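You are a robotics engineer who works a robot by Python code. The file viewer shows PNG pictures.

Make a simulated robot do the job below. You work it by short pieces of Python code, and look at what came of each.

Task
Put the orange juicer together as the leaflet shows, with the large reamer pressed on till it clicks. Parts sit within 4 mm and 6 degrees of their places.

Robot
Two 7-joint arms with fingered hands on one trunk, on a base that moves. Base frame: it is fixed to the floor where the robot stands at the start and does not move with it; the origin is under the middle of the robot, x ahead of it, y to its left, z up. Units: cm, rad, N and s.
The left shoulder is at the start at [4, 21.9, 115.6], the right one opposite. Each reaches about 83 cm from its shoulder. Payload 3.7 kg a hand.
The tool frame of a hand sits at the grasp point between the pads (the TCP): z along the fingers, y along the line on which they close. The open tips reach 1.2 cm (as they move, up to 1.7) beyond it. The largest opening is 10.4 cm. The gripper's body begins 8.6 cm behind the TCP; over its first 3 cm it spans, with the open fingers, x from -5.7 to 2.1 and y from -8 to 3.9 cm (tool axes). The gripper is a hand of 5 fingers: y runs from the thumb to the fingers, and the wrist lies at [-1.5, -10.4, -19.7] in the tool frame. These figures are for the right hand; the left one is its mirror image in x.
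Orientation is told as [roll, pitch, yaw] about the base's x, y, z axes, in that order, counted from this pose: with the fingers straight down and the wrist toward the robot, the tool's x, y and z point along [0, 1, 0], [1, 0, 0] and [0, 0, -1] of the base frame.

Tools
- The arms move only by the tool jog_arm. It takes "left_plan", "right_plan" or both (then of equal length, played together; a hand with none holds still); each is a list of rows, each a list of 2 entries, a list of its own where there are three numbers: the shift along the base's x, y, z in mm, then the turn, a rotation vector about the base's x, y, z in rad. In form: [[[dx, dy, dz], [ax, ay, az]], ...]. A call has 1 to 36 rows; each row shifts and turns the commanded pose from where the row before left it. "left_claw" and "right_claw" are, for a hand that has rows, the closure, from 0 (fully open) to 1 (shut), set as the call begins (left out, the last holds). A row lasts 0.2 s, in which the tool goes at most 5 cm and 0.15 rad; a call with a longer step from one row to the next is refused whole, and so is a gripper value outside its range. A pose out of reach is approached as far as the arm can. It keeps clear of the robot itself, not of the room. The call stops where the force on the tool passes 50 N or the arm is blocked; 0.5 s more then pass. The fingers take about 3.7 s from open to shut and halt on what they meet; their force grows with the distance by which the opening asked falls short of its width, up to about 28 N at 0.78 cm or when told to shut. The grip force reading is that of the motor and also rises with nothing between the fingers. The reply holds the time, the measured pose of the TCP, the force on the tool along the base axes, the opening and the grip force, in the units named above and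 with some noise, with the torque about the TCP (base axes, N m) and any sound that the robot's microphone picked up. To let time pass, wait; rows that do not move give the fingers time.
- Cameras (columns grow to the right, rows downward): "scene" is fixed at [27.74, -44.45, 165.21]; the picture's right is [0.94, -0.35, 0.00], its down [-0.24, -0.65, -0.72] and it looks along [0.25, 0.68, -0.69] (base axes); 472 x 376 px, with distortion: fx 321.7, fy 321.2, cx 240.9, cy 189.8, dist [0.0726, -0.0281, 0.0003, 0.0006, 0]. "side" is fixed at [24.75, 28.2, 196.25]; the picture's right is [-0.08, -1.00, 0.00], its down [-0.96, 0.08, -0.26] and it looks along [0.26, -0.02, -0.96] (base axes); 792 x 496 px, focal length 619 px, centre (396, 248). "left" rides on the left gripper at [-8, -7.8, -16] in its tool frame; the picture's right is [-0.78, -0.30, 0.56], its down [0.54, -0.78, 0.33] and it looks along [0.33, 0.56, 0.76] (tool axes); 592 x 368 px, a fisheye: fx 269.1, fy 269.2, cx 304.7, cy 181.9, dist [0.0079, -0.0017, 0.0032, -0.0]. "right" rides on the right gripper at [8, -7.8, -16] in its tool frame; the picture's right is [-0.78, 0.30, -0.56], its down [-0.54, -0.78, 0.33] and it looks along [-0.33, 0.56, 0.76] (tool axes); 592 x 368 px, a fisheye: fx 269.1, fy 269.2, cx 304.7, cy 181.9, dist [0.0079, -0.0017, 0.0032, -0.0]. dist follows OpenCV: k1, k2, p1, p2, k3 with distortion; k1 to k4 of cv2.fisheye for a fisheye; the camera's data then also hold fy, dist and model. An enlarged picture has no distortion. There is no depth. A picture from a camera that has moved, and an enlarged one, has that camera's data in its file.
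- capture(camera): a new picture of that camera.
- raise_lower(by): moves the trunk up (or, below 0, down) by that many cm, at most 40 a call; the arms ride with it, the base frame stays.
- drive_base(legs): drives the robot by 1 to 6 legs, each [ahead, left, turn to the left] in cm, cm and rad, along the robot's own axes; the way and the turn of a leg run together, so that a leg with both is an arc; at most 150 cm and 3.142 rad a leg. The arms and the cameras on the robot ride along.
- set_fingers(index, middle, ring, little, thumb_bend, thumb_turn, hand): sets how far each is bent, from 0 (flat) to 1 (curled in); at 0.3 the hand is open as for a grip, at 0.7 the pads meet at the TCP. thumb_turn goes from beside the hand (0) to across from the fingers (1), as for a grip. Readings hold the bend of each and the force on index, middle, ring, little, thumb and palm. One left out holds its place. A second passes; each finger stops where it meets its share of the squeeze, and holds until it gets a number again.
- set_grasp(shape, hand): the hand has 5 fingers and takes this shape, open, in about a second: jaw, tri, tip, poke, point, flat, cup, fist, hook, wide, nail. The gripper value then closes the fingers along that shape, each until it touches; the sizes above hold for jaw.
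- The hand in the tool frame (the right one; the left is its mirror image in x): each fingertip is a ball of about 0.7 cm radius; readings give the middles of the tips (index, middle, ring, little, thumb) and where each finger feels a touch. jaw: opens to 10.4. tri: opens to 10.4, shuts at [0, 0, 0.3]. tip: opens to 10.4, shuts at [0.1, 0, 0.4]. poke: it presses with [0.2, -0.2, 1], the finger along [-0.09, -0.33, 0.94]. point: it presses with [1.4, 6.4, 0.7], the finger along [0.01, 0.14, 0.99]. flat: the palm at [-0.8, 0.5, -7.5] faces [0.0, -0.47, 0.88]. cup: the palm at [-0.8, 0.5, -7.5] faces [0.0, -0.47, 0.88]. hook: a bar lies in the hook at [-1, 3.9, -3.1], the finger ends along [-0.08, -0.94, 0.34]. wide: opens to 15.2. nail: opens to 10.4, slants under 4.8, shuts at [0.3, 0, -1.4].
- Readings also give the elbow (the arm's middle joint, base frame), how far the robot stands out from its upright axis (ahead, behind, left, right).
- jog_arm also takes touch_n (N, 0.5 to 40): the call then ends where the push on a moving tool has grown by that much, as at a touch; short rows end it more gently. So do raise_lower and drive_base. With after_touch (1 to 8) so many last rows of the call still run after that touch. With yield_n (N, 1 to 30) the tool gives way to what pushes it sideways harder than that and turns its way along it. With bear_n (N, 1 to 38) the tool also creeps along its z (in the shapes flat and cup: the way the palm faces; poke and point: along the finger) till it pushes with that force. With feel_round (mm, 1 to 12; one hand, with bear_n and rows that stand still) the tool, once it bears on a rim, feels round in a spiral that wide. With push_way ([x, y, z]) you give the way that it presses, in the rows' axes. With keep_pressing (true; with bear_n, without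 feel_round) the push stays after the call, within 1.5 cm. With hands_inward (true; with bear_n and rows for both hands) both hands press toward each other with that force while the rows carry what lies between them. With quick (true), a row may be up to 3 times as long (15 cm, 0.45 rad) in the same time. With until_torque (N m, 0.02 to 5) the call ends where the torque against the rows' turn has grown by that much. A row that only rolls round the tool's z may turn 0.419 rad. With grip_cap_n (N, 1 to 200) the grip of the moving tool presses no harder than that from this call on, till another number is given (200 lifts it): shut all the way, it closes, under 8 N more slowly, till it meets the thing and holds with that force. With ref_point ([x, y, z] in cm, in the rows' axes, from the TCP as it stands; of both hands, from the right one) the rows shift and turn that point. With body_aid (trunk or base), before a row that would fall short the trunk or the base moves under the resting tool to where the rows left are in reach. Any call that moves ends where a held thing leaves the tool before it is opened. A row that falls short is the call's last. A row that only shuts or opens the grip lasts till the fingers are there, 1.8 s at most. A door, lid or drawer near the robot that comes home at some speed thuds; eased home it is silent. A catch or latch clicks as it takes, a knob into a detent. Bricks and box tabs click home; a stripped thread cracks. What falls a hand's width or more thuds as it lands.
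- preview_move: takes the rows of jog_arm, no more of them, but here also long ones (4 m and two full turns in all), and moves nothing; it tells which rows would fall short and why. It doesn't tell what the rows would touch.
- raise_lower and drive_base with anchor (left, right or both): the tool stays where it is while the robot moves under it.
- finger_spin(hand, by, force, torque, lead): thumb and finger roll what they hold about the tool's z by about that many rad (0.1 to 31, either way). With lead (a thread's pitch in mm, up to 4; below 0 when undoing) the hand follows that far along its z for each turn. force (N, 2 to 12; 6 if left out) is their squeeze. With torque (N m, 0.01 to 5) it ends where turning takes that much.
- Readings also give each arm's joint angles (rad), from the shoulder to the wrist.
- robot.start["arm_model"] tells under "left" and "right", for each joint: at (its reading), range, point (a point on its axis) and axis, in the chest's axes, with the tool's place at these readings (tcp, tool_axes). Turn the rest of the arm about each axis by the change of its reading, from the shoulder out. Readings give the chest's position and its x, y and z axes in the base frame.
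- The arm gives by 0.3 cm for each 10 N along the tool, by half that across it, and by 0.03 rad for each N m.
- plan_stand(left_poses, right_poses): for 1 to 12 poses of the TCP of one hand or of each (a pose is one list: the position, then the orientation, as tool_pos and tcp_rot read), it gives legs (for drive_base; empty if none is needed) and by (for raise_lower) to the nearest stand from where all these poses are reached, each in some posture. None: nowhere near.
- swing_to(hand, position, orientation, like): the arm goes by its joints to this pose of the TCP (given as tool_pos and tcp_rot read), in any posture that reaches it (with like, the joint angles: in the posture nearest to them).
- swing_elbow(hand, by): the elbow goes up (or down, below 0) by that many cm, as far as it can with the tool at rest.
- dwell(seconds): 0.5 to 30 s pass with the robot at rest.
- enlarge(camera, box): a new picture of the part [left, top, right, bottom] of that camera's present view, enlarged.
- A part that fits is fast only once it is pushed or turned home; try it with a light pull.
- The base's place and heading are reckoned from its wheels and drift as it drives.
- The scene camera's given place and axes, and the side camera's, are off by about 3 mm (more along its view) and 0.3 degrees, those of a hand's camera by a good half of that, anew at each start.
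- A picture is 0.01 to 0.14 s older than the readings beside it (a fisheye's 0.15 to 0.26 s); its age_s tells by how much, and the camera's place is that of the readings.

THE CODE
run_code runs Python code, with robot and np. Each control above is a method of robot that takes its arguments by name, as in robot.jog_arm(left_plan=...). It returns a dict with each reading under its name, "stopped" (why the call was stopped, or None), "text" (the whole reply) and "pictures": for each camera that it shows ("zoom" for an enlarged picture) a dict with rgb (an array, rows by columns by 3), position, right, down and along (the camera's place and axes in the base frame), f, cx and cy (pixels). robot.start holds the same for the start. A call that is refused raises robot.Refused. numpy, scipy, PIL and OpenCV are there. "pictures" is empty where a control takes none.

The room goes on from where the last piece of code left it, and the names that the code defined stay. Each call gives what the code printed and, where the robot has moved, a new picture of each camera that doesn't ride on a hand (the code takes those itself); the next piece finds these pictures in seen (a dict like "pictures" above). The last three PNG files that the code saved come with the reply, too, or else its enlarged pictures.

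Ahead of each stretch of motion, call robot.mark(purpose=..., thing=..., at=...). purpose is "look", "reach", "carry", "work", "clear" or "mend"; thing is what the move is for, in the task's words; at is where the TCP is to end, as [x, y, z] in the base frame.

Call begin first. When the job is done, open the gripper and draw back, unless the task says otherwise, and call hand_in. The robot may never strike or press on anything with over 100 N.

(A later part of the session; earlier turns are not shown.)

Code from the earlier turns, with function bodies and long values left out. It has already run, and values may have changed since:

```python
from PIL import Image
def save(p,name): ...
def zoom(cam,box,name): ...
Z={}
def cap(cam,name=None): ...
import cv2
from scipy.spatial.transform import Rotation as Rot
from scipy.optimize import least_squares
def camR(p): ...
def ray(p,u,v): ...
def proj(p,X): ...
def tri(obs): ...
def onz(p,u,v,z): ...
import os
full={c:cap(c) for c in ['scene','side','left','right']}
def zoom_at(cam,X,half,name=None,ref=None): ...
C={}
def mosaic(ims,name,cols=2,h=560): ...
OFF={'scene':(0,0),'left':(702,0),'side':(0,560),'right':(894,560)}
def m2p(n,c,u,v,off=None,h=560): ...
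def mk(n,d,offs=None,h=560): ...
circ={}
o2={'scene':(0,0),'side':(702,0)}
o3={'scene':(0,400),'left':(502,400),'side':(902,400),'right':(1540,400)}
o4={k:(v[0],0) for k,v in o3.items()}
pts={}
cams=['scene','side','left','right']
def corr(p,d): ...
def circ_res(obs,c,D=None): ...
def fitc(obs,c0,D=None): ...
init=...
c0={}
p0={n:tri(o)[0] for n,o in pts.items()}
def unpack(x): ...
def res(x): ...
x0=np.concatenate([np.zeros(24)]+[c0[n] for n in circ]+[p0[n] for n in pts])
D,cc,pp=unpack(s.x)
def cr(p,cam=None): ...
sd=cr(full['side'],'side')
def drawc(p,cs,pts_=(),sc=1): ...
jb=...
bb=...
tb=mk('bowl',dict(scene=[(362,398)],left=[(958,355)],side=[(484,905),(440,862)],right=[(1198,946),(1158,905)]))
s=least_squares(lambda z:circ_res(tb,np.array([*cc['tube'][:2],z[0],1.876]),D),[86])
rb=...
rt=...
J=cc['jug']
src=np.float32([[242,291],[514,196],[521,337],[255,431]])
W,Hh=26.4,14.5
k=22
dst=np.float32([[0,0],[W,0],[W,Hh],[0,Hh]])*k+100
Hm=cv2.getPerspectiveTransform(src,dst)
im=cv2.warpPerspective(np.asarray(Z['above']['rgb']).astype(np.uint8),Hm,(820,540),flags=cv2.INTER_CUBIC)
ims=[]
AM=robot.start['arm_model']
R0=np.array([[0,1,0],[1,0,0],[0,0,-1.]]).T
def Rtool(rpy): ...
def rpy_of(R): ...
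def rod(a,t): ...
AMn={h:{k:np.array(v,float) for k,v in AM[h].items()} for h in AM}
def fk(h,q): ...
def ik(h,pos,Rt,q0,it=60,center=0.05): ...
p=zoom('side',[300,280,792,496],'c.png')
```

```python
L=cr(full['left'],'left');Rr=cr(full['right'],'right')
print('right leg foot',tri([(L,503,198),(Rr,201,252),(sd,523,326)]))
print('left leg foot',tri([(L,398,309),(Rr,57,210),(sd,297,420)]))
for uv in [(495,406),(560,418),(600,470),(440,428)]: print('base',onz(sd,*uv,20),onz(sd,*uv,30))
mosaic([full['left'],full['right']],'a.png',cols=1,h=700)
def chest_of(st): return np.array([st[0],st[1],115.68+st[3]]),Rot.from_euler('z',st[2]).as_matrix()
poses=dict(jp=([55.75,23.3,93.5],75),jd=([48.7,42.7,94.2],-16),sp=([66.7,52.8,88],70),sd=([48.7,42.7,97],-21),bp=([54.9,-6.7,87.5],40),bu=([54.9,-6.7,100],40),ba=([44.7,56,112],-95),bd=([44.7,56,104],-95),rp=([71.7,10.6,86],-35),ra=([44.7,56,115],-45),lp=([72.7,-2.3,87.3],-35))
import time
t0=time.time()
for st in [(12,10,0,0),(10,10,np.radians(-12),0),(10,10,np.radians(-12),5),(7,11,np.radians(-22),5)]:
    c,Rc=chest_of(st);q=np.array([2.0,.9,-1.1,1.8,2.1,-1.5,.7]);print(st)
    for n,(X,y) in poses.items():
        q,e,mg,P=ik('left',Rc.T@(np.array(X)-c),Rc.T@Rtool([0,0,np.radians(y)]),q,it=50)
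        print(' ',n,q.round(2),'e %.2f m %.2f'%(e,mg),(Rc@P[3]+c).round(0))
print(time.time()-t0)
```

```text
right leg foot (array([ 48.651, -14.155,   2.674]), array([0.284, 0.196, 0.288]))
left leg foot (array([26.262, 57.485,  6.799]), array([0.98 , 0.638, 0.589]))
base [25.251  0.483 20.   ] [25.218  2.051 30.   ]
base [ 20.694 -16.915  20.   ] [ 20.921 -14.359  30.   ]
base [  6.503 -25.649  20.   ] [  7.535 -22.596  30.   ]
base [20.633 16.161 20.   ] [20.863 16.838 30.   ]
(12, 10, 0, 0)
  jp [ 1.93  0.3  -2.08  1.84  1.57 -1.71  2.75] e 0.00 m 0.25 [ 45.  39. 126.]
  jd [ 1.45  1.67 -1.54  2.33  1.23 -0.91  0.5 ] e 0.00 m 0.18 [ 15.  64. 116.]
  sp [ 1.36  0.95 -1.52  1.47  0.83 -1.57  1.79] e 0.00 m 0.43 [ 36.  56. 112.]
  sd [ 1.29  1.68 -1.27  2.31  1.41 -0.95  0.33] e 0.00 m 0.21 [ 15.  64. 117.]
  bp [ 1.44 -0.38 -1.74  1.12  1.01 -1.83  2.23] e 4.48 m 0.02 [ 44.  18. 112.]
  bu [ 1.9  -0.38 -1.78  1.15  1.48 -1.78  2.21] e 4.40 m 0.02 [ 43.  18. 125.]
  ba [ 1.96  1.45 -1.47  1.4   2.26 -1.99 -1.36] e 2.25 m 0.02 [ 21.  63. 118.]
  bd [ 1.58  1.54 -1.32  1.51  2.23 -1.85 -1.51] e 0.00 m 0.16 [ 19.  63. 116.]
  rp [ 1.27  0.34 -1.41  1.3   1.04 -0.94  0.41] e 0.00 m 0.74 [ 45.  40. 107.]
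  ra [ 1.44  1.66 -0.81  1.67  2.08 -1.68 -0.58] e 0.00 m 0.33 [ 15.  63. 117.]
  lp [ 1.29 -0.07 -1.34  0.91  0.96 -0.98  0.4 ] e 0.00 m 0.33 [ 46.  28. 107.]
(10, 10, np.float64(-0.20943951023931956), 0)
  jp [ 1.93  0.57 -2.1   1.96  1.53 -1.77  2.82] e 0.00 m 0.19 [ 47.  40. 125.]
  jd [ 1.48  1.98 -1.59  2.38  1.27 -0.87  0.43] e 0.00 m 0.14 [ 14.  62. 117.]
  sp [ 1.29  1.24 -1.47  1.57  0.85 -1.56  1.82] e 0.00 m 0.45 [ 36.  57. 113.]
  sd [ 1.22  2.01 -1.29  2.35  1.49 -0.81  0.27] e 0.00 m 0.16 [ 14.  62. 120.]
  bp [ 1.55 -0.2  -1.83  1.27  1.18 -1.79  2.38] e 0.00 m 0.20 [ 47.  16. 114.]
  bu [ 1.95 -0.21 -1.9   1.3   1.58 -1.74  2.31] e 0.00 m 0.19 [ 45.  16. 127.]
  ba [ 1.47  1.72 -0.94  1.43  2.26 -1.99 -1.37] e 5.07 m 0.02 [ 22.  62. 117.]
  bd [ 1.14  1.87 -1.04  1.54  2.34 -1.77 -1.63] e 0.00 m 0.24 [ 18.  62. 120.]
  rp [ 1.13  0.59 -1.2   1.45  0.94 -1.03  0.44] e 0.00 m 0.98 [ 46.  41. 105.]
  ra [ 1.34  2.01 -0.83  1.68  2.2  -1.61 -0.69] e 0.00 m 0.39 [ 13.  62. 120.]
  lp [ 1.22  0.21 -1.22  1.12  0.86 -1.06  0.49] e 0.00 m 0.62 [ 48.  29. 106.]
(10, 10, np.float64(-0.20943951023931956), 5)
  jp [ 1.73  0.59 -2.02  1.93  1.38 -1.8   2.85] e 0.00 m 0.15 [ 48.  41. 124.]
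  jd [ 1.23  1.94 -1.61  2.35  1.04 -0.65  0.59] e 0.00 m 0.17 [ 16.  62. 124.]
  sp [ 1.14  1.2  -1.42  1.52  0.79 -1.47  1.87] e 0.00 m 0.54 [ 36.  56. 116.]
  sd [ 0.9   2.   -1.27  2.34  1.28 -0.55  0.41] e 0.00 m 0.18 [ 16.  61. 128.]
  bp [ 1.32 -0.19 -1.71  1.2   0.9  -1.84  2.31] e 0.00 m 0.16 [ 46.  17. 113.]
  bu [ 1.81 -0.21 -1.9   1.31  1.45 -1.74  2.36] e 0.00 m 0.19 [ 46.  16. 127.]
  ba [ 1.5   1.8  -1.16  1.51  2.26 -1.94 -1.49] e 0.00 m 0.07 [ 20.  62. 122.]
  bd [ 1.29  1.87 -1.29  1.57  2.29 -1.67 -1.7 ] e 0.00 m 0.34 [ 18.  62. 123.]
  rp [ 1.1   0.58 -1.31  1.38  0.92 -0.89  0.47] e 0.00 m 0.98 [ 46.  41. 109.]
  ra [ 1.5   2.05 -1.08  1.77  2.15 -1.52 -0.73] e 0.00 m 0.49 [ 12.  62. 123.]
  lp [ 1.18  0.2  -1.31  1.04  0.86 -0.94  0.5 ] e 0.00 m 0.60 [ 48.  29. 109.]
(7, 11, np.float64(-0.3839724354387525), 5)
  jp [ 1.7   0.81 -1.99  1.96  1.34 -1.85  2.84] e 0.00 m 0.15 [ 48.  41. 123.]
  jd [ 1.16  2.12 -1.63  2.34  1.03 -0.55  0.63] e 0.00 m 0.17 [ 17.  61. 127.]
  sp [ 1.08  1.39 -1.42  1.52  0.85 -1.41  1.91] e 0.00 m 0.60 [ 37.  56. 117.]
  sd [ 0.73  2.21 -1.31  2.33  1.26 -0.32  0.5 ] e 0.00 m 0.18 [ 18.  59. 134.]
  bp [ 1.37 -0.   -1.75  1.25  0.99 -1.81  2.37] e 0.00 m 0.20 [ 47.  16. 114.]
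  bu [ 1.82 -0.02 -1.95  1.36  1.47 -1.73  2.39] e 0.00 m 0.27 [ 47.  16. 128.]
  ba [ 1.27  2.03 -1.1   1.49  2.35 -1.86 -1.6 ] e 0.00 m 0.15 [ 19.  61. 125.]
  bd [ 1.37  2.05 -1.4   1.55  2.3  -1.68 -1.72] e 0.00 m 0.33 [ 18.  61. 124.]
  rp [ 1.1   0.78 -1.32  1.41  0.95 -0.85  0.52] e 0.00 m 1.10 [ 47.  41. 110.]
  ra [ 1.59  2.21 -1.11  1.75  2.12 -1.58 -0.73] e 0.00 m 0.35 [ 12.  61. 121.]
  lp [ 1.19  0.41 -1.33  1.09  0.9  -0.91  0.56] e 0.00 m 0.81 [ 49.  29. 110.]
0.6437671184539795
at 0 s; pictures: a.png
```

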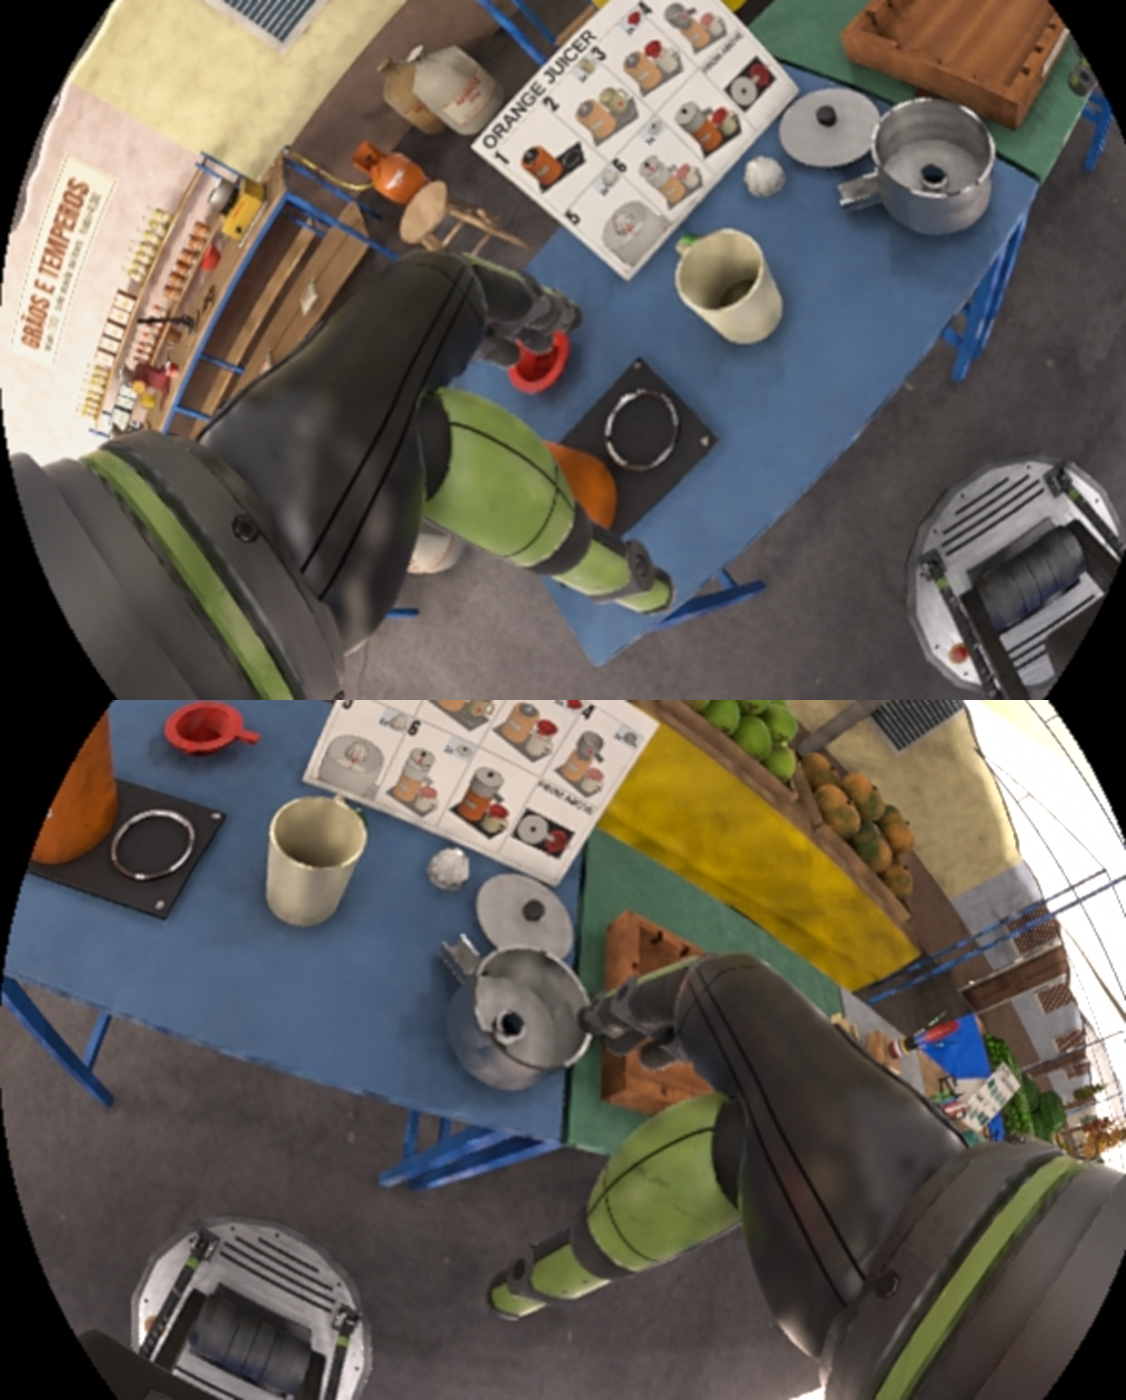

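```python
posesR=dict(jp=([55.75,23.3,93.5],106),jd=([48.7,42.7,94.2],15),sp=([66.7,52.8,88],70),sd=([48.7,42.7,97],-21),bp=([54.9,-6.7,87.5],140),bu=([54.9,-6.7,98],135),ba=([44.7,56,111],5),bd=([44.7,56,104],5),rp=([71.7,10.6,86],50),ra=([44.7,56,115],50),lp=([72.7,-2.3,87.3],50))
for st in [(12,24,np.radians(17),0),(12,24,np.radians(17),6),(9,24,np.radians(30),0),(9,24,np.radians(30),6)]:
    c,Rc=chest_of(st);q=np.array(robot.start['right_joint angles']);print(st)
    for n,(X,y) in posesR.items():
        q,e,mg,P=ik('right',Rc.T@(np.array(X)-c),Rc.T@Rtool([0,0,np.radians(y)]),q,it=70)
        print(' ',n,q.round(2),'e %.2f m %.2f'%(e,mg),(Rc@P[3]+c).round(0))
r=robot.plan_stand(right_poses=[list(X)+[0,0,float(np.radians(y))] for X,y in posesR.values()])
print(r['text'])
```

```text
(12, 24, np.float64(0.29670597283903605), 0)
  jp [ 0.97  0.76 -0.82  1.85 -1.53  1.45 -2.98] e 27.15 m 0.02 [ 48. -10. 103.]
  jd [ 1.89  0.02 -1.9   1.92 -1.99  1.4  -1.12] e 0.00 m 0.42 [ 51.  14. 125.]
  sp [ 1.43 -0.05 -1.61  0.8  -1.59  0.81 -2.98] e 8.48 m 0.02 [ 51.  17. 111.]
  sd [ 2.02 -0.18 -1.93  1.66 -1.58  1.6  -0.72] e 0.00 m 0.22 [ 47.  20. 128.]
  bp [ 2.39  1.51 -2.49  1.15 -2.84 -1.99 -2.42] e 70.80 m 0.02 [ 35. -25. 117.]
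  bu [ 2.52  1.46 -2.36  1.17 -2.84 -1.99 -2.  ] e 64.00 m 0.02 [ 35. -25. 119.]
  ba [ 2.2  -0.38 -1.69  1.17 -1.53  1.59 -1.39] e 2.86 m 0.02 [ 41.  24. 132.]
  bd [ 2.04 -0.38 -1.73  1.26 -1.67  1.56 -1.27] e 3.26 m 0.02 [ 43.  25. 128.]
  rp [ 1.36  1.11 -1.6   1.61 -1.62  0.71 -2.98] e 8.44 m 0.02 [ 45. -18. 112.]
  ra [ 2.14 -0.16 -1.55  1.36 -1.56  1.26 -2.1 ] e 0.00 m 0.24 [ 45.  18. 132.]
  lp [ 0.83  1.22 -0.84  1.41 -1.48  0.99 -2.98] e 24.81 m 0.02 [ 40. -21. 108.]
(12, 24, np.float64(0.29670597283903605), 6)
  jp [ 0.94  0.8  -0.98  1.8  -1.54  1.27 -2.98] e 30.35 m 0.02 [ 47. -11. 109.]
  jd [ 1.72  0.   -1.97  1.89 -2.16  1.41 -1.08] e 0.00 m 0.40 [ 52.  15. 126.]
  sp [ 1.32 -0.11 -1.62  0.67 -1.59  0.73 -2.98] e 11.94 m 0.02 [ 50.  18. 114.]
  sd [ 1.85 -0.2  -1.97  1.65 -1.73  1.61 -0.65] e 0.00 m 0.20 [ 48.  20. 129.]
  bp [ 2.35  1.45 -2.55  1.18 -2.84 -1.85 -2.54] e 73.91 m 0.02 [ 36. -25. 124.]
  bu [ 2.09  1.55 -2.    1.15 -2.84 -1.99 -2.17] e 70.36 m 0.02 [ 34. -25. 122.]
  ba [ 2.07 -0.38 -1.73  1.25 -1.65  1.56 -1.28] e 3.15 m 0.02 [ 43.  25. 135.]
  bd [ 1.87 -0.38 -1.77  1.3  -1.82  1.56 -1.2 ] e 4.06 m 0.02 [ 45.  25. 130.]
  rp [ 2.06  0.76 -2.55  1.65 -2.66 -0.11 -1.72] e 28.97 m 0.02 [ 49. -10. 131.]
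  ra [ 2.04 -0.15 -1.62  1.47 -1.68  1.19 -1.99] e 0.00 m 0.25 [ 47.  19. 136.]
  lp [ 0.68  1.13 -0.75  1.32 -1.51  0.92 -2.98] e 27.83 m 0.02 [ 40. -20. 111.]
(9, 24, np.float64(0.5235987755982988), 0)
  jp [ 0.7   1.01 -0.5   1.92 -1.49  1.45 -2.98] e 27.61 m 0.02 [ 48. -10. 103.]
  jd [ 1.88  0.3  -1.95  2.04 -2.03  1.46 -1.08] e 0.00 m 0.47 [ 53.  15. 124.]
  sp [ 1.47  0.31 -1.67  1.04 -1.62  0.77 -2.98] e 3.48 m 0.02 [ 54.  16. 112.]
  sd [ 2.04  0.08 -2.02  1.8  -1.58  1.61 -0.64] e 0.00 m 0.40 [ 49.  21. 129.]
  bp [ 1.25  1.44 -1.55  1.31 -0.93  1.59 -2.98] e 77.74 m 0.02 [ 44. -17. 114.]
  bu [ 1.25  1.56 -1.2   1.47 -0.96  1.82 -2.98] e 67.19 m 0.02 [ 41. -19. 116.]
  ba [ 2.2  -0.15 -1.81  1.34 -1.51  1.6  -1.3 ] e 0.00 m 0.25 [ 42.  25. 134.]
  bd [ 2.06 -0.15 -1.85  1.43 -1.63  1.56 -1.18] e 0.00 m 0.25 [ 44.  27. 130.]
  rp [ 1.13  1.41 -1.38  1.66 -1.57  0.69 -2.98] e 10.54 m 0.02 [ 45. -17. 113.]
  ra [ 2.11  0.11 -1.61  1.51 -1.61  1.32 -2.03] e 0.00 m 0.51 [ 48.  19. 132.]
  lp [ 1.36  1.56 -1.63  1.39 -1.09  0.78 -2.98] e 30.84 m 0.02 [ 41. -19. 115.]
(9, 24, np.float64(0.5235987755982988), 6)
  jp [ 0.68  1.06 -0.69  1.88 -1.5   1.25 -2.98] e 31.04 m 0.02 [ 47. -11. 110.]
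  jd [ 1.73  0.29 -2.    2.01 -2.19  1.46 -1.02] e 0.00 m 0.50 [ 54.  16. 126.]
  sp [ 1.38  0.26 -1.71  0.94 -1.62  0.66 -2.98] e 5.33 m 0.02 [ 53.  17. 115.]
  sd [ 1.88  0.06 -2.06  1.79 -1.72  1.6  -0.57] e 0.00 m 0.41 [ 50.  22. 130.]
  bp [ 1.01  1.62 -1.53  1.52 -0.94  1.41  0.9 ] e 0.00 m 0.60 [ 40. -20. 122.]
  bu [ 0.59  1.82 -0.95  1.63 -0.79  1.52  1.04] e 0.00 m 0.48 [ 37. -21. 127.]
  ba [-1.13  2.55  1.79  1.67 -1.88  1.99  2.98] e 83.07 m 0.02 [ 53.   5. 134.]
  bd [-1.13  2.55  1.63  1.7  -1.88  1.87  2.98] e 86.58 m 0.02 [ 53.   5. 133.]
  rp [-1.06  2.11  0.18  1.58  0.12  0.12  1.71] e 0.00 m 0.09 [ 50.  -9. 128.]
  ra [-1.03  2.55  1.38  1.79  1.43 -1.17  1.35] e 30.35 m 0.02 [ 52.   5. 135.]
  lp [-0.93  1.7   0.31  1.39  2.47 -0.5  -1.05] e 0.00 m 0.22 [ 43. -18. 123.]
legs: [[15.0, 30.0, 0.0], [0.0, 0.0, 0.262]]
by: 0.0
at 0 s; pictures: scene, side
```

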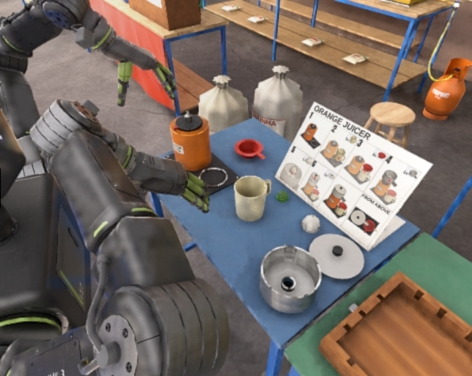

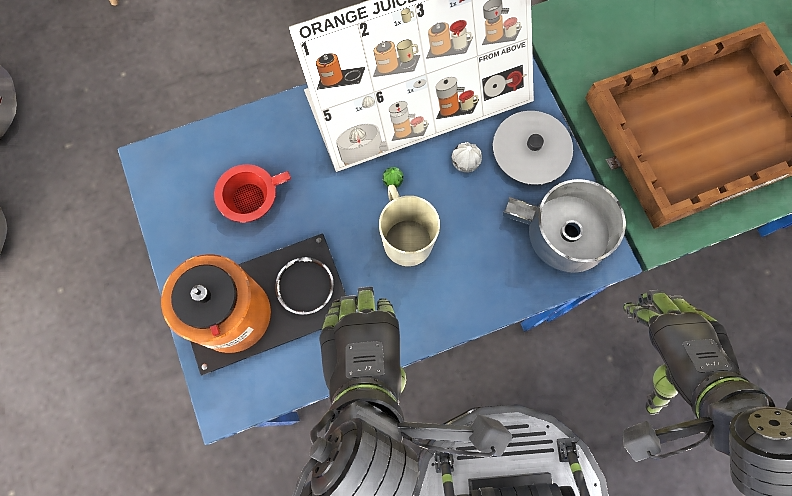

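```python
for st in [(9,24,np.radians(30),0),(9,24,np.radians(30),6),(10,26,np.radians(26),3),(8,25,np.radians(36),3)]:
    c,Rc=chest_of(st);q=np.array([1.8,.6,-1.7,1.9,1.5,-1.5,-.5]);print(st)
    for n,(X,y) in posesR.items():
        q,e,mg,P=ik('right',Rc.T@(np.array(X)-c),Rc.T@Rtool([0,0,np.radians(y)]),q,it=70)
        print(' ',n,q.round(2),'e %.2f m %.2f'%(e,mg),(Rc@P[3]+c).round(0))
r=robot.preview_move(left_plan=[[[200,-50,-200],[0,0,0.8]]])
print(r['text']); print(r.keys())
```

```text
(9, 24, np.float64(0.5235987755982988), 0)
  jp [ 1.16  1.24 -1.17  1.96  1.87 -1.12 -0.72] e 0.00 m 0.55 [ 48. -13. 112.]
  jd [ 1.75  0.34 -1.81  2.04  1.04 -1.59  2.  ] e 0.00 m 0.42 [ 54.  14. 121.]
  sp [ 1.3   0.29 -1.32  1.04  1.25 -0.94  0.01] e 0.00 m 0.70 [ 53.  15. 108.]
  sd [ 2.    0.1  -1.98  1.8   1.53 -1.65  2.5 ] e 0.00 m 0.35 [ 49.  20. 128.]
  bp [ 1.22  1.7  -1.54  1.6   2.18 -1.57 -2.13] e 0.00 m 0.44 [ 38. -22. 116.]
  bu [ 0.99  1.8  -1.07  1.64  2.29 -1.75 -1.93] e 0.00 m 0.26 [ 36. -22. 119.]
  ba [ 2.15 -0.14 -1.76  1.34  1.57 -1.64  1.84] e 0.00 m 0.26 [ 43.  26. 133.]
  bd [ 2.01 -0.14 -1.79  1.43  1.44 -1.61  1.96] e 0.00 m 0.26 [ 45.  27. 128.]
  rp [ 1.11  1.41 -1.36  1.66  1.57 -0.69 -0.15] e 0.00 m 0.85 [ 44. -17. 113.]
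  ra [ 2.04  0.11 -1.51  1.51  1.46 -1.4   1.11] e 0.00 m 0.51 [ 49.  20. 130.]
  lp [ 1.1   1.59 -1.4   1.46  2.04 -0.74 -0.73] e 0.00 m 0.82 [ 40. -20. 115.]
(9, 24, np.float64(0.5235987755982988), 6)
  jp [ 1.01  1.22 -1.18  1.93  1.79 -1.01 -0.79] e 0.00 m 0.59 [ 48. -13. 116.]
  jd [ 1.5   0.36 -1.76  2.01  0.81 -1.65  1.96] e 0.00 m 0.36 [ 54.  14. 119.]
  sp [ 1.2   0.25 -1.31  0.95  1.22 -0.84 -0.05] e 0.00 m 0.66 [ 52.  16. 111.]
  sd [ 1.8   0.1  -1.97  1.79  1.35 -1.7   2.55] e 0.00 m 0.31 [ 51.  21. 128.]
  bp [ 1.03  1.62 -1.55  1.52  2.2  -1.41 -2.24] e 0.00 m 0.59 [ 40. -21. 122.]
  bu [ 1.05  1.77 -1.29  1.63  2.24 -1.61 -2.02] e 0.00 m 0.40 [ 36. -22. 124.]
  ba [ 2.03 -0.14 -1.78  1.42  1.46 -1.62  1.95] e 0.00 m 0.26 [ 45.  26. 135.]
  bd [ 1.85 -0.14 -1.81  1.47  1.3  -1.62  2.03] e 0.00 m 0.26 [ 46.  27. 130.]
  rp [ 0.96  1.35 -1.36  1.58  1.55 -0.55 -0.19] e 0.00 m 0.94 [ 45. -16. 117.]
  ra [ 1.92  0.13 -1.55  1.62  1.32 -1.37  1.2 ] e 0.00 m 0.53 [ 50.  20. 133.]
  lp [ 0.83  1.52 -1.28  1.39  2.16 -0.6  -0.87] e 0.00 m 0.71 [ 42. -19. 120.]
(10, 26, np.float64(0.4537856055185257), 3)
  jp [ 1.09  1.19 -1.17  1.95  1.83 -1.1  -0.78] e 0.00 m 0.57 [ 47. -13. 113.]
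  jd [ 1.64  0.31 -1.81  2.06  0.93 -1.61  2.  ] e 0.00 m 0.40 [ 54.  14. 120.]
  sp [ 1.25  0.25 -1.33  1.04  1.23 -0.9  -0.01] e 0.00 m 0.65 [ 53.  16. 109.]
  sd [ 1.91  0.06 -1.97  1.84  1.45 -1.66  2.54] e 0.00 m 0.35 [ 50.  21. 129.]
  bp [ 1.12  1.61 -1.51  1.53  2.16 -1.53 -2.19] e 0.00 m 0.48 [ 38. -20. 118.]
  bu [ 1.    1.72 -1.12  1.61  2.23 -1.73 -1.98] e 0.00 m 0.28 [ 35. -21. 121.]
  ba [ 2.12 -0.17 -1.75  1.44  1.54 -1.61  1.91] e 0.00 m 0.23 [ 44.  26. 135.]
  bd [ 1.95 -0.18 -1.79  1.5   1.39 -1.6   2.02] e 0.00 m 0.22 [ 46.  27. 130.]
  rp [ 1.04  1.33 -1.35  1.61  1.57 -0.65 -0.22] e 0.00 m 0.91 [ 44. -16. 114.]
  ra [ 2.    0.09 -1.52  1.61  1.41 -1.36  1.17] e 0.00 m 0.49 [ 50.  20. 132.]
  lp [ 0.93  1.5  -1.26  1.4   2.06 -0.72 -0.81] e 0.00 m 0.80 [ 40. -19. 117.]
(8, 25, np.float64(0.6283185307179586), 3)
  jp [ 1.07  1.44 -1.22  1.99  1.92 -0.99 -0.84] e 0.00 m 0.52 [ 47. -12. 116.]
  jd [ 1.63  0.52 -1.8   2.14  0.92 -1.65  2.02] e 0.00 m 0.36 [ 55.  15. 120.]
  sp [ 1.23  0.48 -1.32  1.16  1.22 -0.88  0.06] e 0.00 m 0.88 [ 54.  15. 110.]
  sd [ 1.92  0.26 -2.01  1.92  1.44 -1.69  2.59] e 0.00 m 0.32 [ 52.  22. 129.]
  bp [ 1.24  1.8  -1.72  1.54  2.22 -1.49 -2.26] e 0.00 m 0.52 [ 38. -19. 120.]
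  bu [ 1.15  1.93 -1.35  1.61  2.28 -1.69 -2.06] e 0.00 m 0.32 [ 35. -20. 123.]
  ba [ 2.12  0.01 -1.83  1.53  1.55 -1.63  1.97] e 0.00 m 0.38 [ 45.  27. 135.]
  bd [ 1.97  0.01 -1.85  1.59  1.4  -1.61  2.07] e 0.00 m 0.40 [ 47.  28. 130.]
  rp [ 1.    1.55 -1.41  1.64  1.7  -0.53 -0.27] e 0.00 m 0.88 [ 45. -15. 117.]
  ra [ 1.99  0.28 -1.56  1.69  1.39 -1.41  1.21] e 0.00 m 0.60 [ 51.  20. 132.]
  lp [ 1.24  1.7  -1.69  1.41  2.26 -0.65 -0.94] e 0.00 m 0.60 [ 41. -17. 119.]
every row is in reach
left fingertips at the last pose, as now bent (base frame): [[55.6, 27.7, 107.0], [54.5, 29.0, 106.9], [53.3, 30.3, 107.3], [52.0, 31.1, 109.2], [47.0, 19.8, 107.1]]
dict_keys(['stopped', 'text', 'every row is in reach', 'left fingertips at the last pose, as now bent (base frame)', 'pictures'])
at 0 s; pictures: scene, side
```

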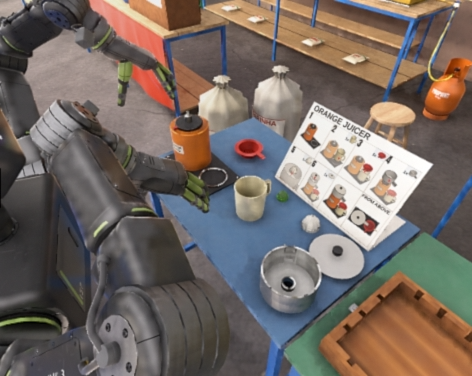

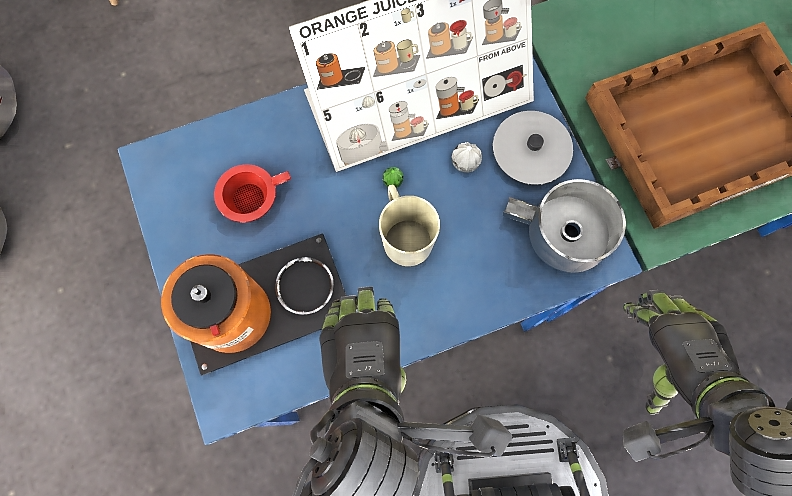

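```python
robot.mark(purpose='reach',thing='jug',at=[55.7,23.3,93.5])
S=robot.drive_base(legs=[[15.4,21.9,0.6]])
print(S['text'])
def show(r,h='right'):
    global S
    S=r
    print('t',r['time_s'],'stopped:',r['stopped'])
    print(' pos',r[h+'_tool_pos'],'rot',r[h+'_tcp_rot'],'F',r[h+'_contact_force'],'T',r[h+'_torque'])
    print(' w',r[h+'_grip_width'],'gf',r[h+'_finger_force'],r[h+'_shape'],'bend',r[h+'_bend'],'ff',r[h+'_finger forces'])
    print(' tips',r[h+'_fingertips']); print(' q',r[h+'_joint angles'],'elbow',r[h+'_elbow'],'chest',r['chest position'])
    for k in r:
        if k not in robot.start and not k.startswith('left'): print(' *',k,r[k])
    print(' last:',r['text'].splitlines()[-1][:200] if 'chest axes' not in r['text'].splitlines()[-1] else '', '| first:',r['text'].splitlines()[0][:300])
cap('left','a.png');
```

```text
time_s: 2.7
left_tool_pos: [17.79, 66.34, 127.17]
left_tcp_rot: [-0.003, 0.0, 0.596]
left_contact_force: [0.0, 0.7, 0.1]
left_torque: [0.0, -0.01, 0.0]
left_grip_width: 10.37
left_finger_force: 0.0
left_shape: jaw
left_bend: [0.3, 0.3, 0.3, 0.3, 0.3, 0.97]
left_finger forces: [0.0, 0.1, 0.0, 0.0, 0.0, 0.1]
left_fingertips: [[-0.61, 5.77, 0.32], [1.09, 5.93, 0.47], [2.84, 5.99, -0.01], [4.3, 5.77, -1.91], [0.0, -5.93, 0.18]]
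left_joint angles: [0.22, 2.129, 0.668, 1.991, 2.1, -1.515, 0.707]
left_elbow: [-17.62, 65.41, 133.28]
right_tool_pos: [33.78, 39.56, 121.3]
right_tcp_rot: [0.0, 0.001, 0.595]
right_contact_force: [0.7, -1.7, -0.4]
right_torque: [0.02, -0.02, 0.01]
right_grip_width: 10.35
right_finger_force: 0.1
right_shape: jaw
right_bend: [0.3, 0.3, 0.3, 0.3, 0.3, 0.97]
right_finger forces: [0.0, 0.1, 0.1, 0.1, 0.0, 0.0]
right_fingertips: [[0.57, 5.68, 0.27], [-1.0, 5.94, 0.39], [-2.76, 5.89, -0.06], [-4.31, 5.65, -1.95], [-0.02, -5.88, 0.16]]
right_joint angles: [2.337, 0.387, -1.29, 2.068, -1.311, 1.799, -1.412]
right_elbow: [47.31, 12.26, 136.59]
trunk travel left (down, up): [-39.3, 7.8]
robot x, y, heading: [8.29, 25.02, 0.597]
stands out: [38.8, 34.9, 56.3, 38.4]
chest position: [8.14, 25.03, 115.52]
chest axes: [[0.8276, 0.5614, -0.0005], [-0.5614, 0.8276, -0.0017], [-0.0006, 0.0017, 1.0]]
at 3 s; pictures: scene, side, a.png
```

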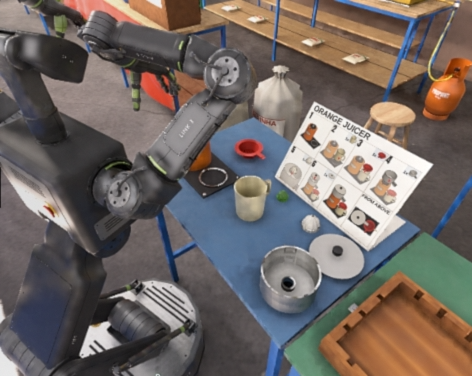

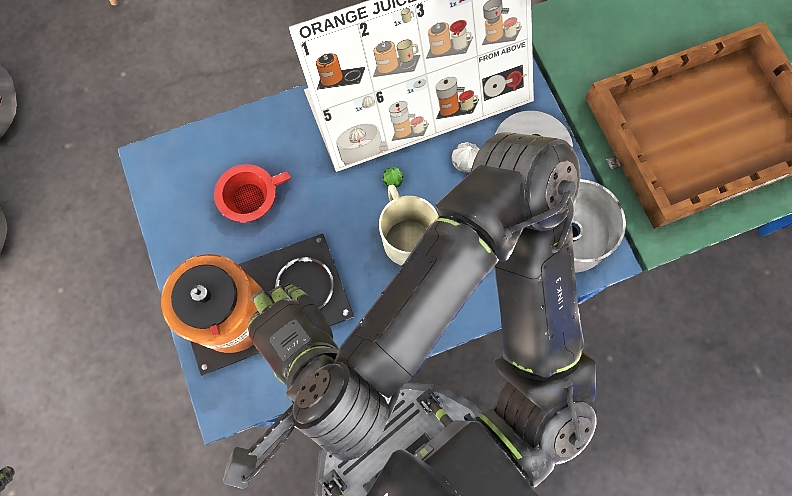

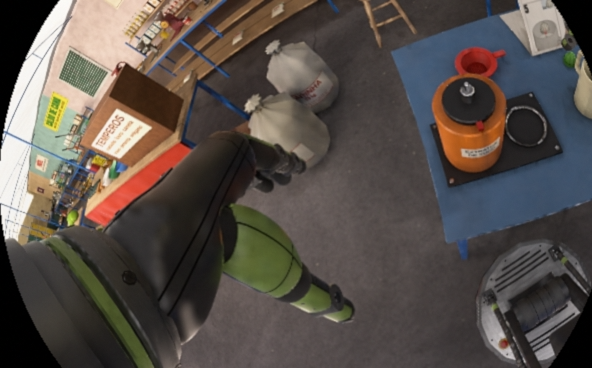

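```python
def pose(r,h='right'): return np.array(r[h+'_tool_pos'],float),Rtool(r[h+'_tcp_rot'])
V={}
def shoot(tag,cam,items):
    ref=cap(cam); ref['cam']=cam; ref['tag']=tag; V[tag,cam,'full']=ref; out=[]
    for n,(X,h) in items.items():
        p=zoom_at(cam,X,h,ref=ref); p['tag']=tag; V[tag,cam,n]=p; out.append(p)
    return out
a=shoot('d','left',dict(top=([44.7,56,103],8),ring=([49,41,86],10),nl=([35.6,60.8,85.7],5)))
b=shoot('d','right',dict(top=([44.7,56,103],8),ring=([49,41,86],10),nl=([35.6,60.8,85.7],5),strn=([66.7,51,88],8)))
allc=[cc[n] for n in ['ring','boss','disc','body','strn','strn_in','jug']]
allp=[pp[n] for n in pp]
mosaic([drawc(p,allc,allp) for p in a+b],'a.png',cols=3,h=592)
save(V['d','right','full'],'b.png')
```

```text
at 3 s; pictures: a.png, b.png
```

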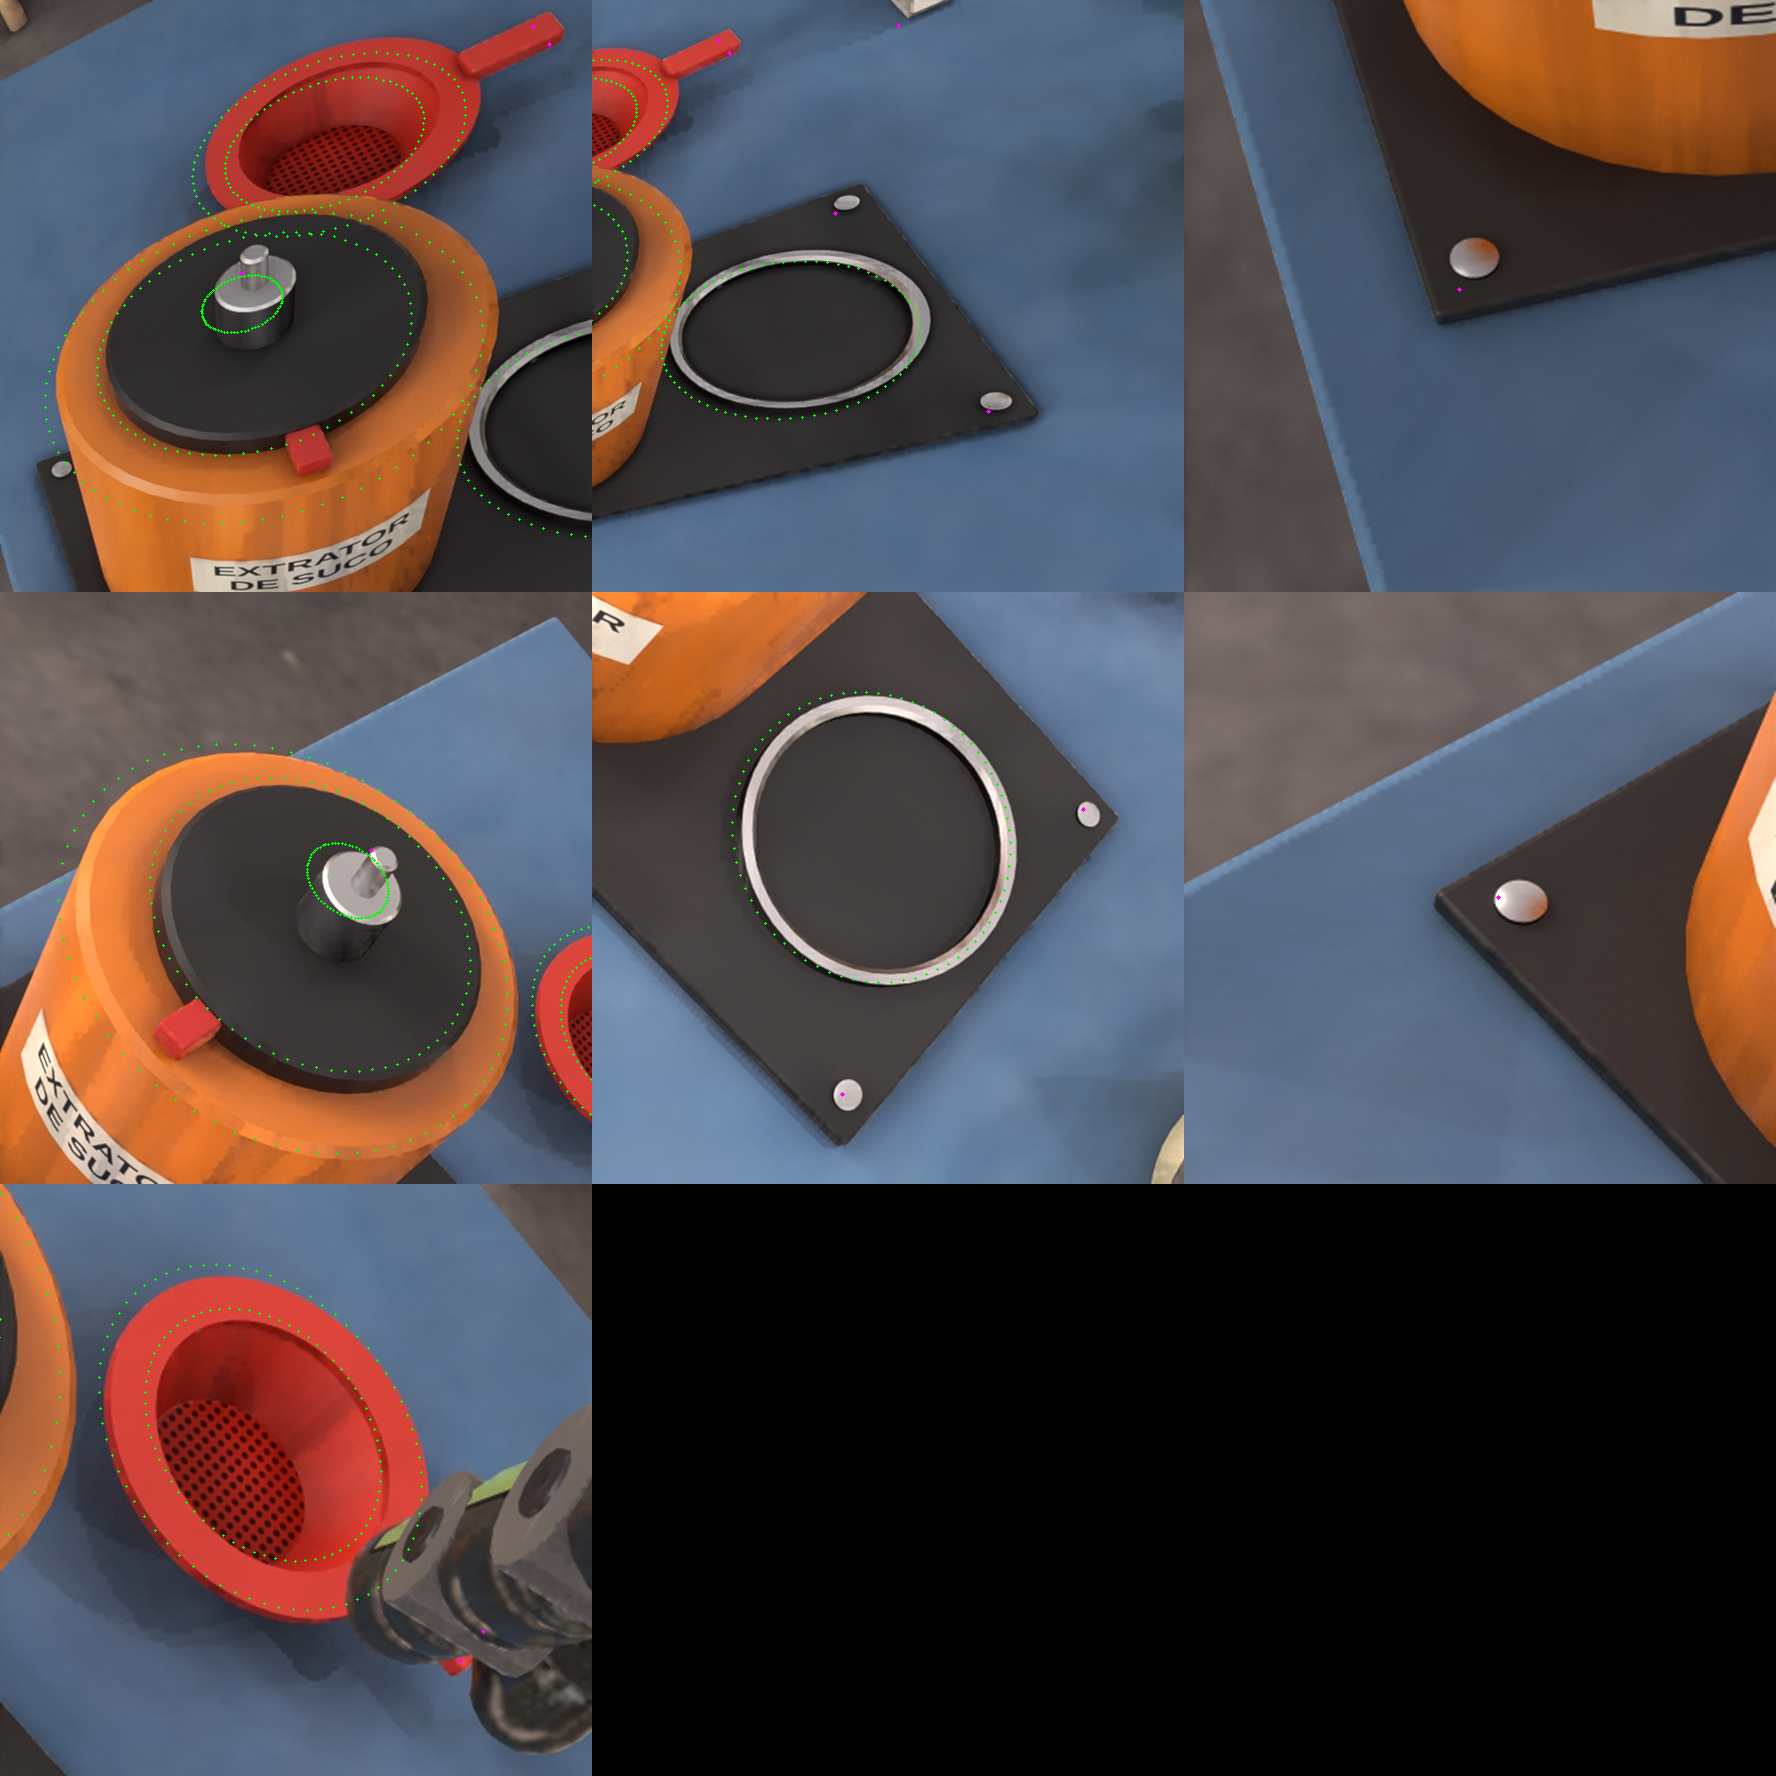

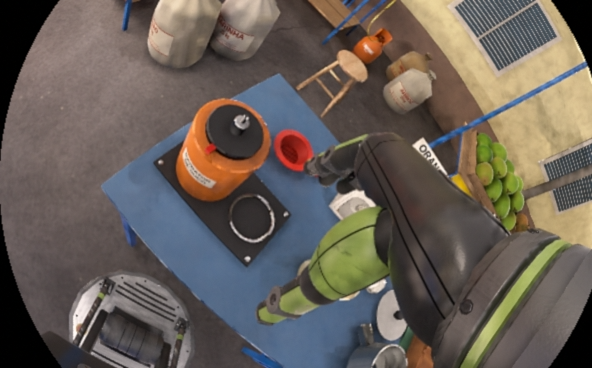

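```python
def add(dct,n,p,uvs,off=(0,0),sc=1):
    dct.setdefault(n,[]); dct[n]+=[(p,(u-off[0]+.5)*sc-.5,(v-off[1]+.5)*sc-.5) for u,v in uvs]
add(pts,'shaft',a[0],[(255,254)]); add(pts,'screwFR',a[1],[(847,202.5)],(592,0)); add(pts,'screwNR',a[1],[(996,401)],(592,0)); add(pts,'screwNL',a[2],[(1474,257.5)],(1184,0))
add(pts,'sh1',a[0],[(563,30)]); add(pts,'sh2',a[0],[(548,12)])
add(circ,'strn',a[0],[(385,38),(205,160),(480,95)]); add(circ,'strn_in',a[0],[(375,62),(238,152),(440,105)])
add(pts,'shaft',b[0],[(383.5,860)],(0,592)); add(pts,'screwFR',b[1],[(1088.5,814)],(592,592)); add(pts,'screwNR',b[1],[(848,1095)],(592,592)); add(pts,'screwNL',b[2],[(1520.5,901)],(1184,592))
add(circ,'ring',b[1],[(872,696),(742,830),(1016,850),(888,985)],(592,592)); add(circ,'ring',a[1],[(812,250),(930,320),(788,408),(670,338)],(592,0))
add(circ,'strn',b[3],[(225,1276),(111,1400),(315,1618),(400,1402)],(0,1184)); add(circ,'strn_in',b[3],[(240,1320),(156,1410),(303,1571),(389,1480)],(0,1184))
BA={}
def cam_fix(p,B=None):
    B=B or BA; c=p['cam']; pos=np.array(p['position'],float); Rc=camR(p).T
    U,_,Vt=np.linalg.svd(Rc); Rc=U@Vt
    d=B[c]; pos=pos+Rc@d[:3]; Rc=Rc@Rot.from_rotvec(d[3:]).as_matrix()
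    if c in('scene','side') or 'tag' not in p:
        o=B['odo']; Rz=rod([0,0,1],o[2]); c0_=np.array([8,25,0.]); pos=Rz@(pos-c0_)+c0_+[o[0],o[1],0]; Rc=Rz@Rc
    if id(p) in B:
        d=B[id(p)]; pos=pos+d[:3]; Rc=Rot.from_rotvec(d[3:]).as_matrix()@Rc
    q=dict(p); q['position']=pos; q['right'],q['down'],q['along']=Rc.T; return q
def bundle():
    global BA,cc,pp
    pics={id(p):p for dct in(circ,pts) for l in dct.values() for p,_,_ in l}
    keys=[(c,6) for c in cams]+[('odo',3)]+[(i,6) for i,p in pics.items() if p['cam'] in('left','right')]+[(('c',n),4) for n in circ]+[(('p',n),3) for n in pts]
    x0=[]
    for k,m in keys:
        if isinstance(k,tuple): x0+=list(cc[k[1]] if k[0]=='c' else pp.get(k[1],tri(pts[k[1]])[0]))
        else: x0+=list(BA.get(k,np.zeros(m)))
    def un(x):
        B={};i=0
        for k,m in keys: B[k]=x[i:i+m];i+=m
        return B
    def rs(x):
        B=un(x);r=[]
        for c in cams:
            s=1 if c in('scene','side') else .6
            r+=list(B[c][:3]/(np.array([.2,.2,.35])*s))+list(B[c][3:]/(.0035*s))
        r+=list(B['odo']/[.4,.4,.008])
        Q={}
        for i,p in pics.items():
            q=cam_fix(p,B);Q[i]=(q['position'],camR(q).T)
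            if i in B: r+=list(B[i][:3]/.04)+list(B[i][3:]/.0009)
        for n,l in circ.items():
            c=B['c',n]
            for p,u,v in l:
                o,Rc=Q[id(p)];d=Rc@[(u-p['cx'])/p['f'],(v-p['cy'])/p['f'],1];X=o+d*(c[2]-o[2])/d[2]
                r.append((np.hypot(X[0]-c[0],X[1]-c[1])-c[3])/.05)
        for n,l in pts.items():
            for p,u,v in l:
                o,Rc=Q[id(p)];k=(B['p',n]-o)@Rc
                r+=[(k[0]-k[2]*(u-p['cx'])/p['f'])/.04,(k[1]-k[2]*(v-p['cy'])/p['f'])/.04]
        return np.array(r)
    s=least_squares(rs,np.array(x0),loss='soft_l1',f_scale=2,x_scale='jac',max_nfev=14)
    BA=un(s.x); cc={n:BA['c',n] for n in circ}; pp={n:BA['p',n] for n in pts}
    for c in cams: print(c,BA[c][:3],np.degrees(BA[c][3:]))
    print('odo',BA['odo'],'cost',s.cost,len(s.fun))
    for n in cc: print(n,cc[n])
    for n in pp: print(n,pp[n])
t0=time.time();bundle();print(time.time()-t0)
def chest():
    return np.array(S['chest position']),np.array(S['chest axes']).T
def ikw(X,yaw,q0=None,h='right',rp=(0,0),**k):
    c,Rc=chest(); q,e,mg,P=ik(h,Rc.T@(np.array(X)-c),Rc.T@Rtool([rp[0],rp[1],np.radians(yaw)]),S[h+'_joint angles'] if q0 is None else q0,**k)
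    return q,e,mg,Rc@P[3]+c
qj,e,mg,el=ikw([55.7,23,110],106,[1.6,1.2,-1.4,1.9,2.0,-1.5,-.6]);print(qj,e,mg,el)
c,Rc=chest()
for t in np.linspace(0,1,11):
    p,R,P,A=fk('right',np.array(S['right_joint angles'])*(1-t)+qj*t);print((Rc@p+c).round(0))
```

```text
scene [-0.068  0.223  0.256] [-0.106 -0.023  0.085]
side [0.045 0.148 0.515] [-0.095  0.023  0.005]
left [-0.167  0.124  0.192] [-0.09  -0.168  0.142]
right [-0.029 -0.101  0.024] [0.015 0.024 0.102]
odo [ 0.046 -0.042 -0.001] cost 117.82379804225052 381
ring [48.803 42.707 86.131  5.247]
jug [55.787 23.293 95.956  5.13 ]
bowl [54.909 -6.672 93.618  7.498]
tube [54.884 -6.653 87.734  1.875]
strn [66.78  52.683 88.023  5.635]
strn_in [66.766 52.681 88.062  4.13 ]
boss [ 44.852  55.963 104.965   1.193]
disc [ 44.881  55.95  102.623   4.849]
body [ 44.853  55.991 101.236   6.898]
lid [72.698 -2.334 85.573  7.697]
knob [72.653 -2.306 88.05   1.599]
screwFR [57.182 39.736 85.688]
screwNR [43.41  35.657 85.58 ]
screwNL [35.855 60.793 85.882]
shaft [ 44.874  55.917 106.679]
rtip [71.8   10.631 89.191]
sp1 [59.62   5.275 87.291]
sp2 [62.191  3.927 87.183]
sh1 [68.856 44.072 88.429]
sh2 [70.187 44.533 88.493]
leaf [70.789 35.886 84.983]
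4.044316530227661
[ 1.606  1.313 -1.131  1.886  2.108 -1.479 -0.573] 8.669574442895828e-13 0.5277271995563064 [ 48.875 -10.504 116.798]
[ 34.  40. 121.]
[ 26.  39. 121.]
[ 20.  40. 127.]
[ 19.  41. 137.]
[ 27.  43. 147.]
[ 39.  44. 151.]
[ 53.  44. 147.]
[ 63.  42. 138.]
[ 67.  37. 125.]
[ 63.  31. 115.]
[ 56.  23. 110.]
at 3 s; pictures: none, as the robot has not moved
```

```python
robot.mark(purpose='reach',thing='jug',at=[55.2,23.1,110])
try:
    show(robot.swing_to(hand='right',position=[55.2,23.1,110],orientation=[0,0,float(np.radians(106))],like=[float(x) for x in qj]))
    show(robot.set_grasp(shape='wide',hand='right'))
    cap('right','a.png')
except robot.Refused as e: print('refused',e)
```

```text
t 8.5 stopped: None
 pos [55.34, 23.22, 109.95] rot [0.0, -0.001, 1.849] F [-0.2, 0.4, 0.4] T [0.03, 0.0, 0.01]
 w 10.36 gf 0.0 jaw bend [0.3, 0.3, 0.3, 0.3, 0.3, 0.97] ff [0.1, 0.1, 0.0, 0.0, 0.0, 0.1]
 tips [[0.57, 5.68, 0.27], [-1.0, 5.94, 0.39], [-2.76, 5.89, -0.06], [-4.31, 5.65, -1.95], [-0.02, -5.88, 0.16]]
 q [1.583, 1.311, -1.103, 1.911, 2.1, -1.473, -0.55] elbow [49.06, -10.46, 116.67] chest [8.3, 24.72, 115.67]
 last:  | first: time_s: 8.5
t 9.4 stopped: None
 pos [55.34, 23.24, 109.96] rot [0.0, -0.001, 1.849] F [-1.8, -0.4, -0.7] T [0.03, 0.0, -0.01]
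 w 14.94 gf 0.1 wide bend [0.15, 0.18, 0.17, 0.05, 0.0, 1.0] ff [0.1, 0.1, 0.0, 0.1, 0.1, 0.0]
 tips [[0.62, 8.15, -1.24], [-1.06, 8.05, -1.09], [-2.79, 7.87, -1.35], [-4.36, 7.34, -3.22], [-0.02, -8.23, -1.53]]
 q [1.583, 1.311, -1.103, 1.911, 2.1, -1.473, -0.55] elbow [49.06, -10.46, 116.67] chest [8.3, 24.73, 115.67]
 last:  | first: time_s: 9.4
at 9 s; pictures: scene, side, a.png
```

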